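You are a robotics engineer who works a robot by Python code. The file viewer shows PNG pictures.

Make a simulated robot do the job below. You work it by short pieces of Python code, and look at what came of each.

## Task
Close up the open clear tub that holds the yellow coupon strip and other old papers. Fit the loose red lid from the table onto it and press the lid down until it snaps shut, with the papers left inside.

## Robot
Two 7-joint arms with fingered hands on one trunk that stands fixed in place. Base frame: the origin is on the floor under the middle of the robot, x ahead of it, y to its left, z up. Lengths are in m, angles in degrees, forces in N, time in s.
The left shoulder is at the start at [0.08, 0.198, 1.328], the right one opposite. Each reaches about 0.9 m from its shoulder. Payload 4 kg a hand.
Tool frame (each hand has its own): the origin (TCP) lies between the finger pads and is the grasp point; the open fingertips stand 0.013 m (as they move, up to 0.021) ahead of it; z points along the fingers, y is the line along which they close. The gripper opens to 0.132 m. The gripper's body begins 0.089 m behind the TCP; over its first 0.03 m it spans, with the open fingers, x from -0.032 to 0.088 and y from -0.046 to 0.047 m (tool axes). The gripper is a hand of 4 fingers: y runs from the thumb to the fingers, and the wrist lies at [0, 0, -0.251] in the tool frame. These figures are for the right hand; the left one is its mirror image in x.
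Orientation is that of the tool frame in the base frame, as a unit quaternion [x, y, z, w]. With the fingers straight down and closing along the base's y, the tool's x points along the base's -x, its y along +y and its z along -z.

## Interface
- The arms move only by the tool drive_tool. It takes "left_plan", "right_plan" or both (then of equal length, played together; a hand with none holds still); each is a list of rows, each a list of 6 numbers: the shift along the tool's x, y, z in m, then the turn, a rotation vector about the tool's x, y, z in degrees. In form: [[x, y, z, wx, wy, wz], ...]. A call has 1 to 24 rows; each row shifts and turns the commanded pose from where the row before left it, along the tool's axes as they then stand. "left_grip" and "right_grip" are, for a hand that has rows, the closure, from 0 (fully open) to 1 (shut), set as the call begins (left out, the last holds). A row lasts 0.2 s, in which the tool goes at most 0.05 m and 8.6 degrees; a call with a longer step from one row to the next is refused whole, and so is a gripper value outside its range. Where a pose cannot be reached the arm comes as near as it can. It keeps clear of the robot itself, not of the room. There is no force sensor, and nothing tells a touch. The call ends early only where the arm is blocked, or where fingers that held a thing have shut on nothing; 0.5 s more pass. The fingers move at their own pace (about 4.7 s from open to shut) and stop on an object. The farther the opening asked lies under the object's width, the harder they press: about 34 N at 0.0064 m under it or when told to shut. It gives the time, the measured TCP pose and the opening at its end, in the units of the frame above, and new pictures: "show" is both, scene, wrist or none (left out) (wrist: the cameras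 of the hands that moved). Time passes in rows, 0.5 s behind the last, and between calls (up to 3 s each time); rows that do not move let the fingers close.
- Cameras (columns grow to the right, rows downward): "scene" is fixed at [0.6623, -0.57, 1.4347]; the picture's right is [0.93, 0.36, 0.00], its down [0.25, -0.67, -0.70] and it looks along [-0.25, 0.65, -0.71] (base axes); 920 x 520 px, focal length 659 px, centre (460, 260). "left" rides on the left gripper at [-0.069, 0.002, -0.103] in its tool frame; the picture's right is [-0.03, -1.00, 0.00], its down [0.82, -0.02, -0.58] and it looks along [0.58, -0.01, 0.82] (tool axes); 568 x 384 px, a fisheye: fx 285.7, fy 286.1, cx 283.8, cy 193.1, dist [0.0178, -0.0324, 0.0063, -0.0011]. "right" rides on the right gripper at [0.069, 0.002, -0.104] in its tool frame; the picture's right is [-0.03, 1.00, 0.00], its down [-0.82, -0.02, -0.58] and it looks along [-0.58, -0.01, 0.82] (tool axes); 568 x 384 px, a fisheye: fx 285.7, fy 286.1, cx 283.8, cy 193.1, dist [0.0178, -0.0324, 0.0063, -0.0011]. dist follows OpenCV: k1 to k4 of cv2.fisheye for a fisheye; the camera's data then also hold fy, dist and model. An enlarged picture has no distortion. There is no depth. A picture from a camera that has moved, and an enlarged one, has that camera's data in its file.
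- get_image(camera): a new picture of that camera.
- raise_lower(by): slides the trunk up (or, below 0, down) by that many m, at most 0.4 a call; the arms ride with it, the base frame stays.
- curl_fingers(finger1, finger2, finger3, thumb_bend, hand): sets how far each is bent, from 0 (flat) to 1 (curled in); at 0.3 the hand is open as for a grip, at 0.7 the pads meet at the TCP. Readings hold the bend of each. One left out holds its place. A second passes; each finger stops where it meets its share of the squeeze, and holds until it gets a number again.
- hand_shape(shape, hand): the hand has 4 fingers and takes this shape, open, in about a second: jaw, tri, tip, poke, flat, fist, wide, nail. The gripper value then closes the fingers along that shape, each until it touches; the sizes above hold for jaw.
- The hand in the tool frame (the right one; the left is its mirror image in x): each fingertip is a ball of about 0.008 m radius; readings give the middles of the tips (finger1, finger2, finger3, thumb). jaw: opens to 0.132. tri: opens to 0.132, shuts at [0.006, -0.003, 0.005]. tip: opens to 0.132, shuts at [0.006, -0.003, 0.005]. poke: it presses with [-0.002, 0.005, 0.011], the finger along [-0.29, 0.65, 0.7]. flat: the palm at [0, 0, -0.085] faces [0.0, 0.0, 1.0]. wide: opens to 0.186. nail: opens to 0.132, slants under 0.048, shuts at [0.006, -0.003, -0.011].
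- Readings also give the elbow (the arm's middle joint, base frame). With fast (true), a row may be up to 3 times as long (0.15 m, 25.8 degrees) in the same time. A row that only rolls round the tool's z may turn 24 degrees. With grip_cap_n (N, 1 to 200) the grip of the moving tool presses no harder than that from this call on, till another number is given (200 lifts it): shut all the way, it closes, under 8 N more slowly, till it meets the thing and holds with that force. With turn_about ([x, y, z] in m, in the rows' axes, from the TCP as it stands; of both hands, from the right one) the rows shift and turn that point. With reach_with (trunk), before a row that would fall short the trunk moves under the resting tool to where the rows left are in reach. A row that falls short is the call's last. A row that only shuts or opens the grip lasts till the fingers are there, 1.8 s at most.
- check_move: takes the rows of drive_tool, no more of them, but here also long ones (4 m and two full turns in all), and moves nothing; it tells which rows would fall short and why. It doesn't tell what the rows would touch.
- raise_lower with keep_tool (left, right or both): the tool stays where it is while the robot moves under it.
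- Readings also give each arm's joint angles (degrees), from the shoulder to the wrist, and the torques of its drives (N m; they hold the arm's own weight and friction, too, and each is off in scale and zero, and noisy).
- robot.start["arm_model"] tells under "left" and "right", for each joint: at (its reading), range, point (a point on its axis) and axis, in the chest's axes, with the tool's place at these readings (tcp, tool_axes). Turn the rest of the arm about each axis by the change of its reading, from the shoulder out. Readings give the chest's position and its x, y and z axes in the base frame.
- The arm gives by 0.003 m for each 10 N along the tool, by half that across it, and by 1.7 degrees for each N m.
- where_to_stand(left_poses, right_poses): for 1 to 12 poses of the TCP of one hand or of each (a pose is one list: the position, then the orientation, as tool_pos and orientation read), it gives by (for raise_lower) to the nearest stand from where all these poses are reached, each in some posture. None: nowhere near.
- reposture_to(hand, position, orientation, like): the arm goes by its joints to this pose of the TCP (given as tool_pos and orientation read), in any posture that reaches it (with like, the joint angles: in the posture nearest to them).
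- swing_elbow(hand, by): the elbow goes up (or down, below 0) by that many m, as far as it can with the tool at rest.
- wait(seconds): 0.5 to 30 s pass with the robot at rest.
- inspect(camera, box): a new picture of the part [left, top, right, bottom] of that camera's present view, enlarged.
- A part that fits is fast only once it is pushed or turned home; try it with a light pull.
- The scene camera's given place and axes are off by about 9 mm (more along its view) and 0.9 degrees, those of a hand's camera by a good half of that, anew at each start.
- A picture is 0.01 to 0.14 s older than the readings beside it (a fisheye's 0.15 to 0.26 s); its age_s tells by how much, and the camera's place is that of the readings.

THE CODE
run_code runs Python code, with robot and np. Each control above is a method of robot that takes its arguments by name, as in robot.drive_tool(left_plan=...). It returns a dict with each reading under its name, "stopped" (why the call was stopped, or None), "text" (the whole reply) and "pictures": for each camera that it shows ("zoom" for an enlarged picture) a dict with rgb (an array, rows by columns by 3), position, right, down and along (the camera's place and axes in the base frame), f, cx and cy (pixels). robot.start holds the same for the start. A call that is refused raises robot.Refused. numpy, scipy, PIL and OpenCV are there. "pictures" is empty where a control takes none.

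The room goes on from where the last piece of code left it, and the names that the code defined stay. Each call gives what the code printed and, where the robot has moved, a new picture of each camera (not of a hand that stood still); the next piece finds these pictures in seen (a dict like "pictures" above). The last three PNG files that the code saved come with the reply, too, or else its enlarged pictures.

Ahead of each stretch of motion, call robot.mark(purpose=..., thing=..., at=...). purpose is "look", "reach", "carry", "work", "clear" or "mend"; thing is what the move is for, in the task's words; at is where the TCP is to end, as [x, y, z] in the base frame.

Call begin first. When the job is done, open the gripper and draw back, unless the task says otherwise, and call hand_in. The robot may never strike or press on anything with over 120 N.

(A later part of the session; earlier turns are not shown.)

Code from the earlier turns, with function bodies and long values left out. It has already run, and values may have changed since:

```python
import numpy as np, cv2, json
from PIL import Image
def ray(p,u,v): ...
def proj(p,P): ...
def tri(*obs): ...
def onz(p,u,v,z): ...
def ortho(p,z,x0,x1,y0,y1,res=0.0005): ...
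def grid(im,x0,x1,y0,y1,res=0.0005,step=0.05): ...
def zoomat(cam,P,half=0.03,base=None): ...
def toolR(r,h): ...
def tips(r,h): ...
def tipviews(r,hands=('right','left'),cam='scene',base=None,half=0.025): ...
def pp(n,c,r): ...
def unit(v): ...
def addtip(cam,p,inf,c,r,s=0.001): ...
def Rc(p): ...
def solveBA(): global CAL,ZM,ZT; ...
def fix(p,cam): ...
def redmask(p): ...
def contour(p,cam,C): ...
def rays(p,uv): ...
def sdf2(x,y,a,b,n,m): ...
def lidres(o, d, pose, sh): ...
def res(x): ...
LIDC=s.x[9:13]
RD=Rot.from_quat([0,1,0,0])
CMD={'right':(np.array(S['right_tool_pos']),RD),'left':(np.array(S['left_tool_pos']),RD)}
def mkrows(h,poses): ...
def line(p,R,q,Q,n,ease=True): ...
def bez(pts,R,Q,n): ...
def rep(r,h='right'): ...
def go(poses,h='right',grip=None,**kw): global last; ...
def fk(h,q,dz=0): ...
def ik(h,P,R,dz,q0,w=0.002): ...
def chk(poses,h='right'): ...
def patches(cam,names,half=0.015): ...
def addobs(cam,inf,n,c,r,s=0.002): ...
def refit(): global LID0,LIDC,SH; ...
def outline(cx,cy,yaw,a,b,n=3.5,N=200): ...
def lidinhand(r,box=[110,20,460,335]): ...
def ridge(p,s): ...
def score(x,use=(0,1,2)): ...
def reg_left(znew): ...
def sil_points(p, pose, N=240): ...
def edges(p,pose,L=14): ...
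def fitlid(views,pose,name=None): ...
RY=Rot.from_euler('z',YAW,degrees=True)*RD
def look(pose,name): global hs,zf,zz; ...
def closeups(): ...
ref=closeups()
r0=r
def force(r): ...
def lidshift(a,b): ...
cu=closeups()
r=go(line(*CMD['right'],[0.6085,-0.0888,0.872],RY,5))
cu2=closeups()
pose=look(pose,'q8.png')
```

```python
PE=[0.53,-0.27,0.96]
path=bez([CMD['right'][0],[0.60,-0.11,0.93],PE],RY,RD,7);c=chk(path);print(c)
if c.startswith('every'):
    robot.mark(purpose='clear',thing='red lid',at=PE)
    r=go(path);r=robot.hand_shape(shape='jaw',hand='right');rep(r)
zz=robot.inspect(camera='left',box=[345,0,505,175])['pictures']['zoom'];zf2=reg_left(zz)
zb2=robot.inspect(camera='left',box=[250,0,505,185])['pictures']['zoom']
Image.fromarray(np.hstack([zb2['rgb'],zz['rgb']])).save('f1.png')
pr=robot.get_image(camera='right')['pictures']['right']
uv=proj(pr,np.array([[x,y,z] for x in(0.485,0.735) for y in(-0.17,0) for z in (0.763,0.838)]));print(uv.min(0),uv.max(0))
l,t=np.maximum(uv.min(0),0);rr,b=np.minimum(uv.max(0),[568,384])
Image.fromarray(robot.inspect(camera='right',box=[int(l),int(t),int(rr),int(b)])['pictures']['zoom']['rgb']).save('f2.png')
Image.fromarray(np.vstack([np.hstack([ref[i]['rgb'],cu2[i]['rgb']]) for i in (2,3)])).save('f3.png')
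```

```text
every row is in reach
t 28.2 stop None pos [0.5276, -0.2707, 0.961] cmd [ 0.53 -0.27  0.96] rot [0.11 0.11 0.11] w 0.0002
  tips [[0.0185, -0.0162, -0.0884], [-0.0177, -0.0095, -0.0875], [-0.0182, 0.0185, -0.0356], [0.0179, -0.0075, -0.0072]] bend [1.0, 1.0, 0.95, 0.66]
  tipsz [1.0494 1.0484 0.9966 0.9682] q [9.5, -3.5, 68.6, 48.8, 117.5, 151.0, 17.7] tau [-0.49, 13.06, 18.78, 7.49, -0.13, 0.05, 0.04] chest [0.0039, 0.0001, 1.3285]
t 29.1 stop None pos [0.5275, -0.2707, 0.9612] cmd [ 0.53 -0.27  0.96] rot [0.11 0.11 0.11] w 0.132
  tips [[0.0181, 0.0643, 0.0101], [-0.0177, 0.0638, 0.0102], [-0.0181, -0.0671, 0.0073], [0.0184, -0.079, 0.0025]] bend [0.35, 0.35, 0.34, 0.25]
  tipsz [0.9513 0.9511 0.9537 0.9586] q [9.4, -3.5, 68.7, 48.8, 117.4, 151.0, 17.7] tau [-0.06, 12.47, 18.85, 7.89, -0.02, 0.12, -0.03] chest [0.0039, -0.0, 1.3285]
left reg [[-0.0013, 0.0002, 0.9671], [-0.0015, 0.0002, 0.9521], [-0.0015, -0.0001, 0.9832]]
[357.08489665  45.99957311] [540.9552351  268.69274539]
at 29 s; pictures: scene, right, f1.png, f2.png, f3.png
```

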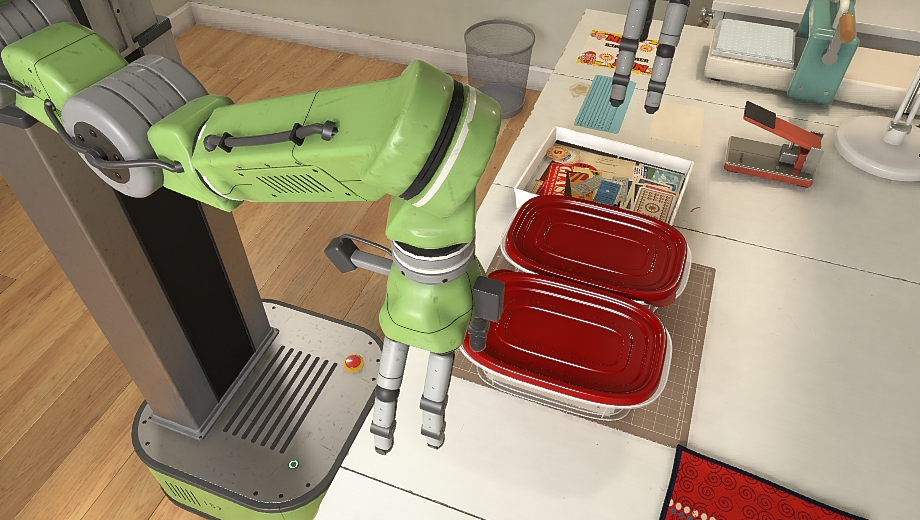

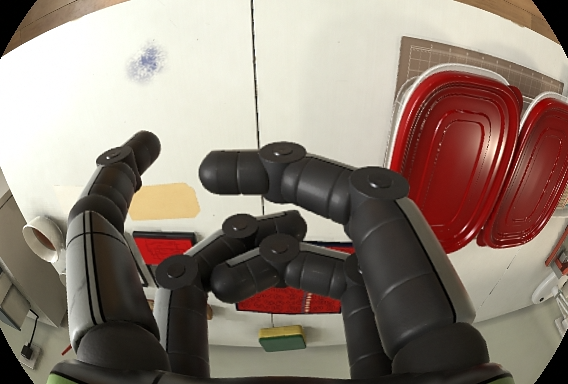

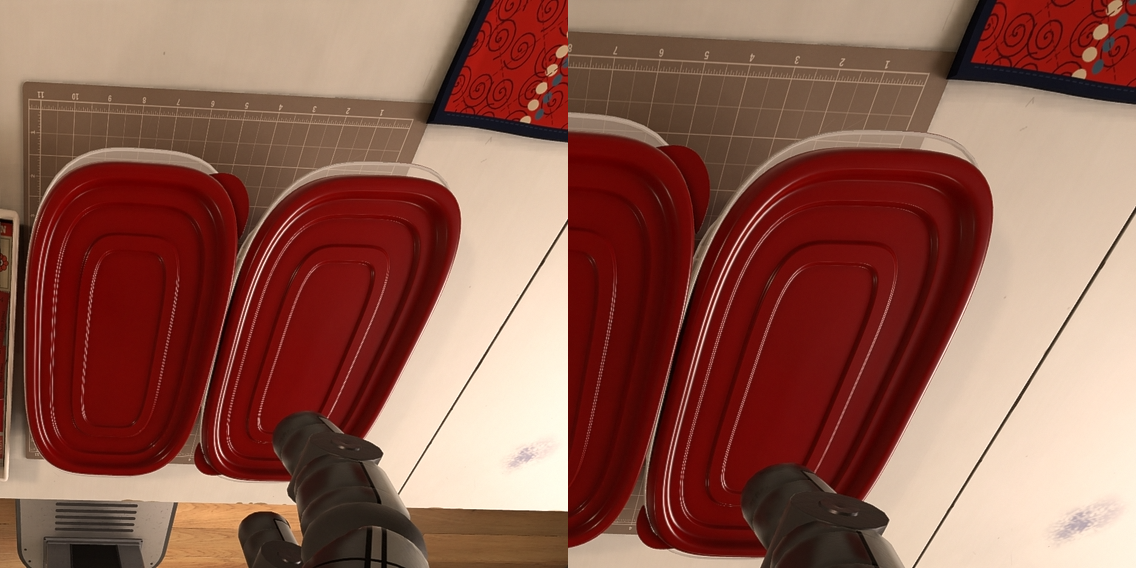

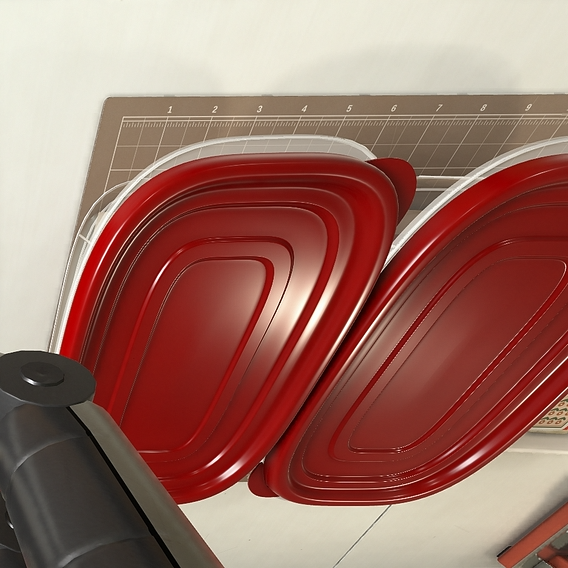

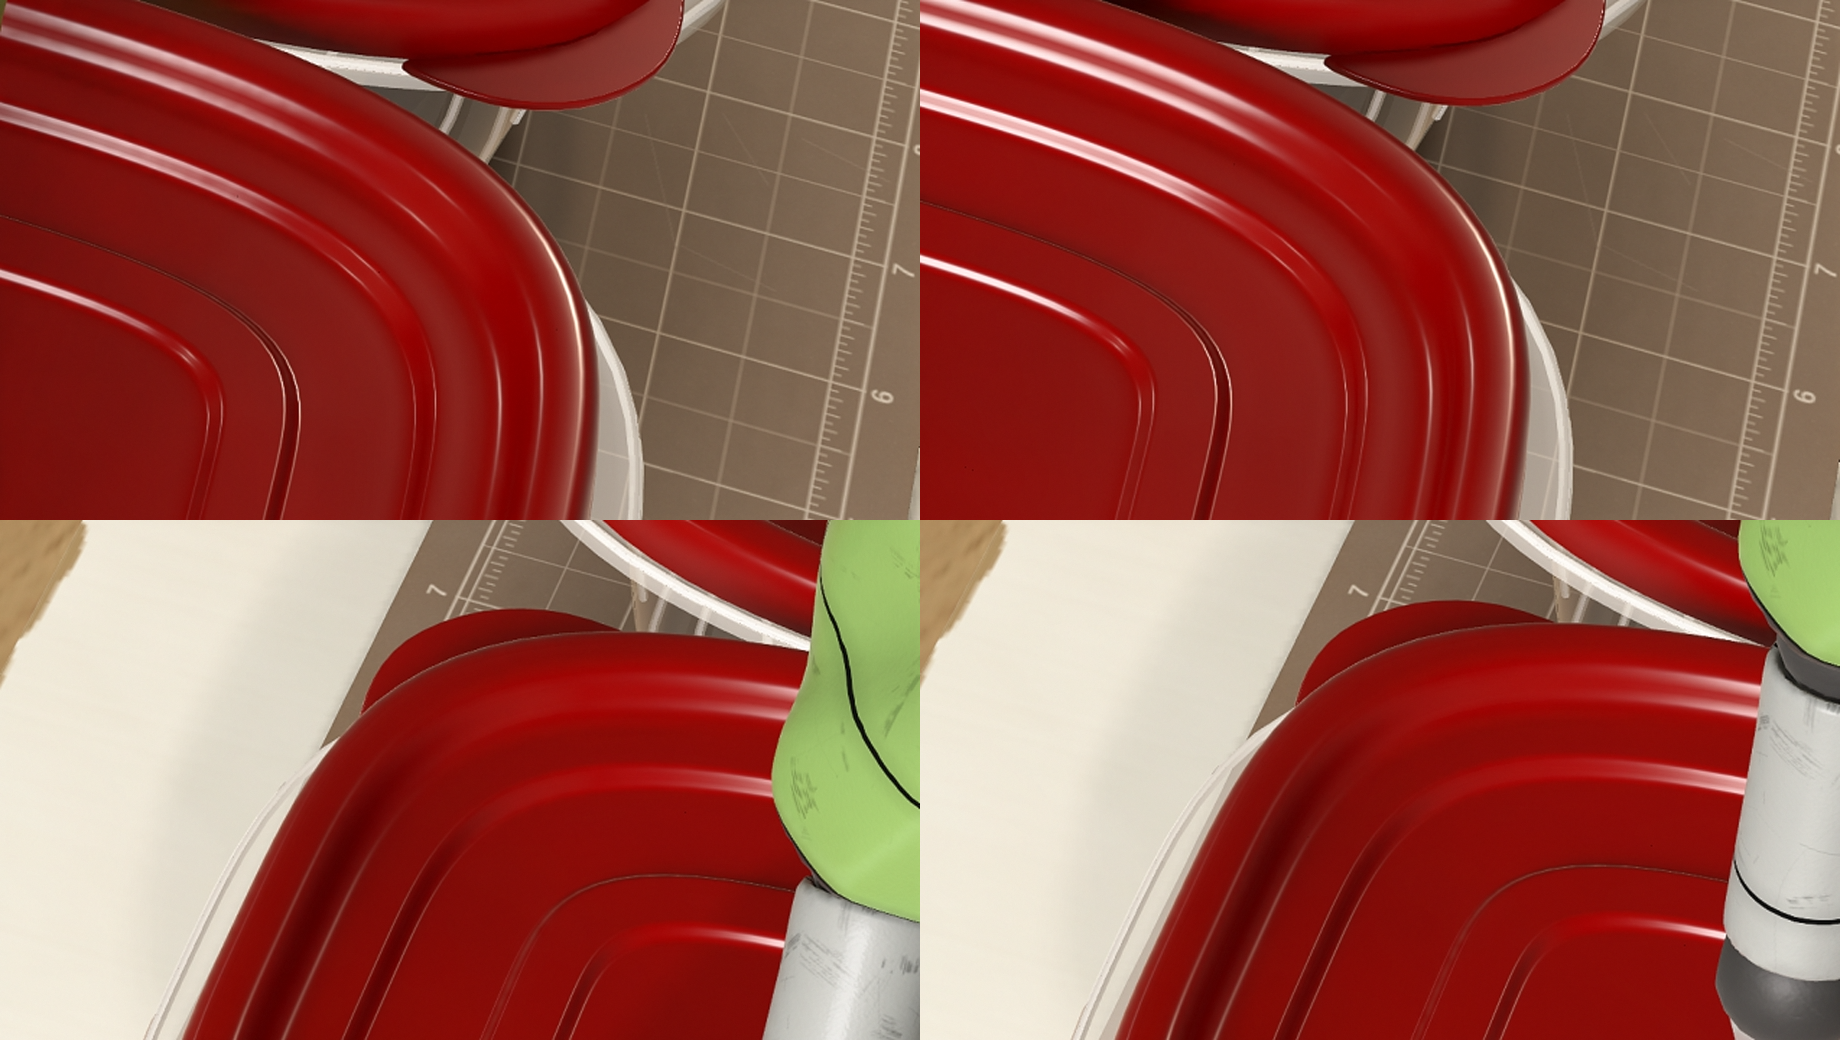

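```python
zn=robot.inspect(camera='scene',box=[495,225,575,295])['pictures']['zoom']
def local(p,c,yaw):
    res=0.0001;xs=np.arange(-0.13,-0.035,res);ys=np.arange(-0.035,-0.09,-res);X,Y=np.meshgrid(xs,ys);a=np.radians(yaw)
    P=np.c_[(c[0]+X*np.cos(a)-Y*np.sin(a)).ravel(),(c[1]+X*np.sin(a)+Y*np.cos(a)).ravel(),np.full(X.size,0.825)]
    uv=proj(fix(p,'scene'),P).astype(np.float32)
    return cv2.remap(p['rgb'],uv[:,0].reshape(X.shape),uv[:,1].reshape(X.shape),cv2.INTER_CUBIC)
Image.fromarray(np.vstack([local(ref[0],(0.6082,-0.0886),0.8),local(cu2[0],(0.6091,-0.085),0.6),local(zn,(0.6111,0.0752),-1.1)])).save('g1.png')
hs=robot.inspect(camera='scene',box=[445,255,685,425])['pictures']['zoom'];cs2=robot.inspect(camera='scene',box=[490,185,705,315])['pictures']['zoom']
zfb=reg_left(zb2)
fitlid([fix(hs,'scene'),zfb],pose);fitlid([fix(cs2,'scene'),zfb],np.r_[LIDC[:3],0,0,LIDC[3]])
Image.fromarray(robot.get_image(camera='right')['pictures']['right']['rgb']).save('g2.png')
```

```text
left reg [[-0.0014, 0.0001, 0.8578], [-0.0015, 0.0001, 0.9738], [-0.0014, -0.0, 0.9878]]
lid [ 0.6092 -0.0848  0.8246] [0.59 0.24 0.59] [125, 162] 0.52
lid [0.611  0.0755 0.8251] [ 0.43  0.33 -0.73] [121, 113] 0.72
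at 29 s; pictures: g1.png, g2.png
```

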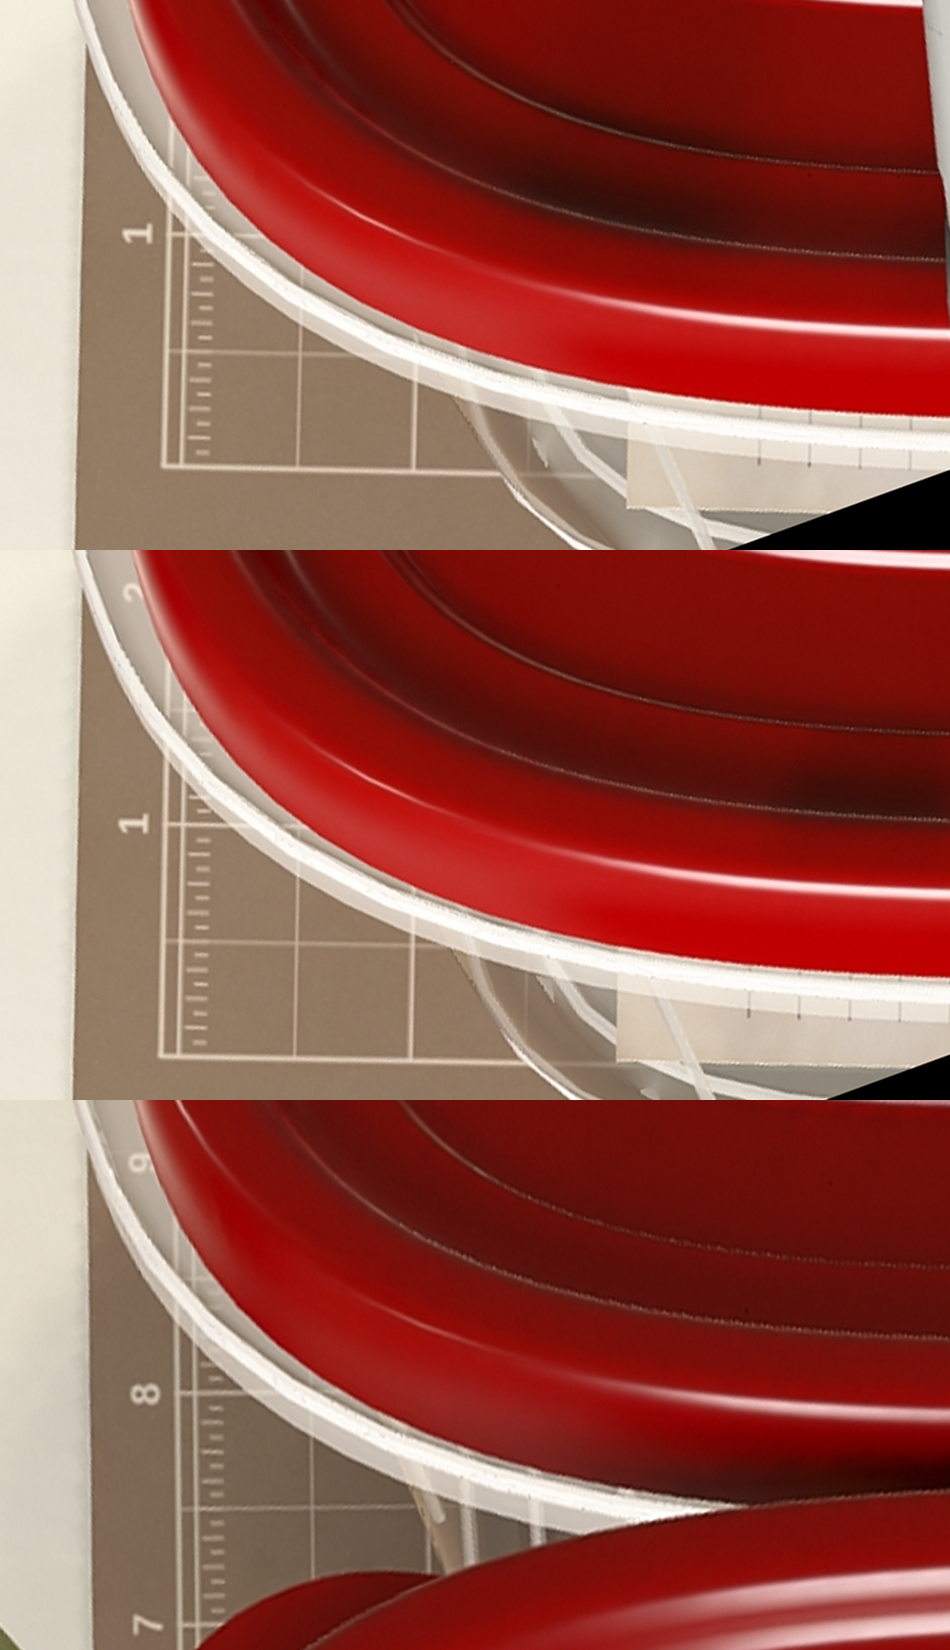

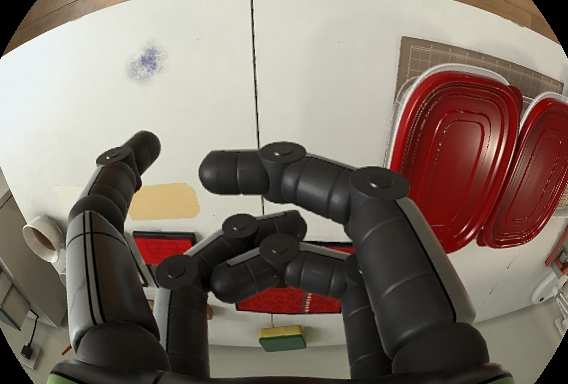

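Request:
hand_in()

```text
Handed in.
```

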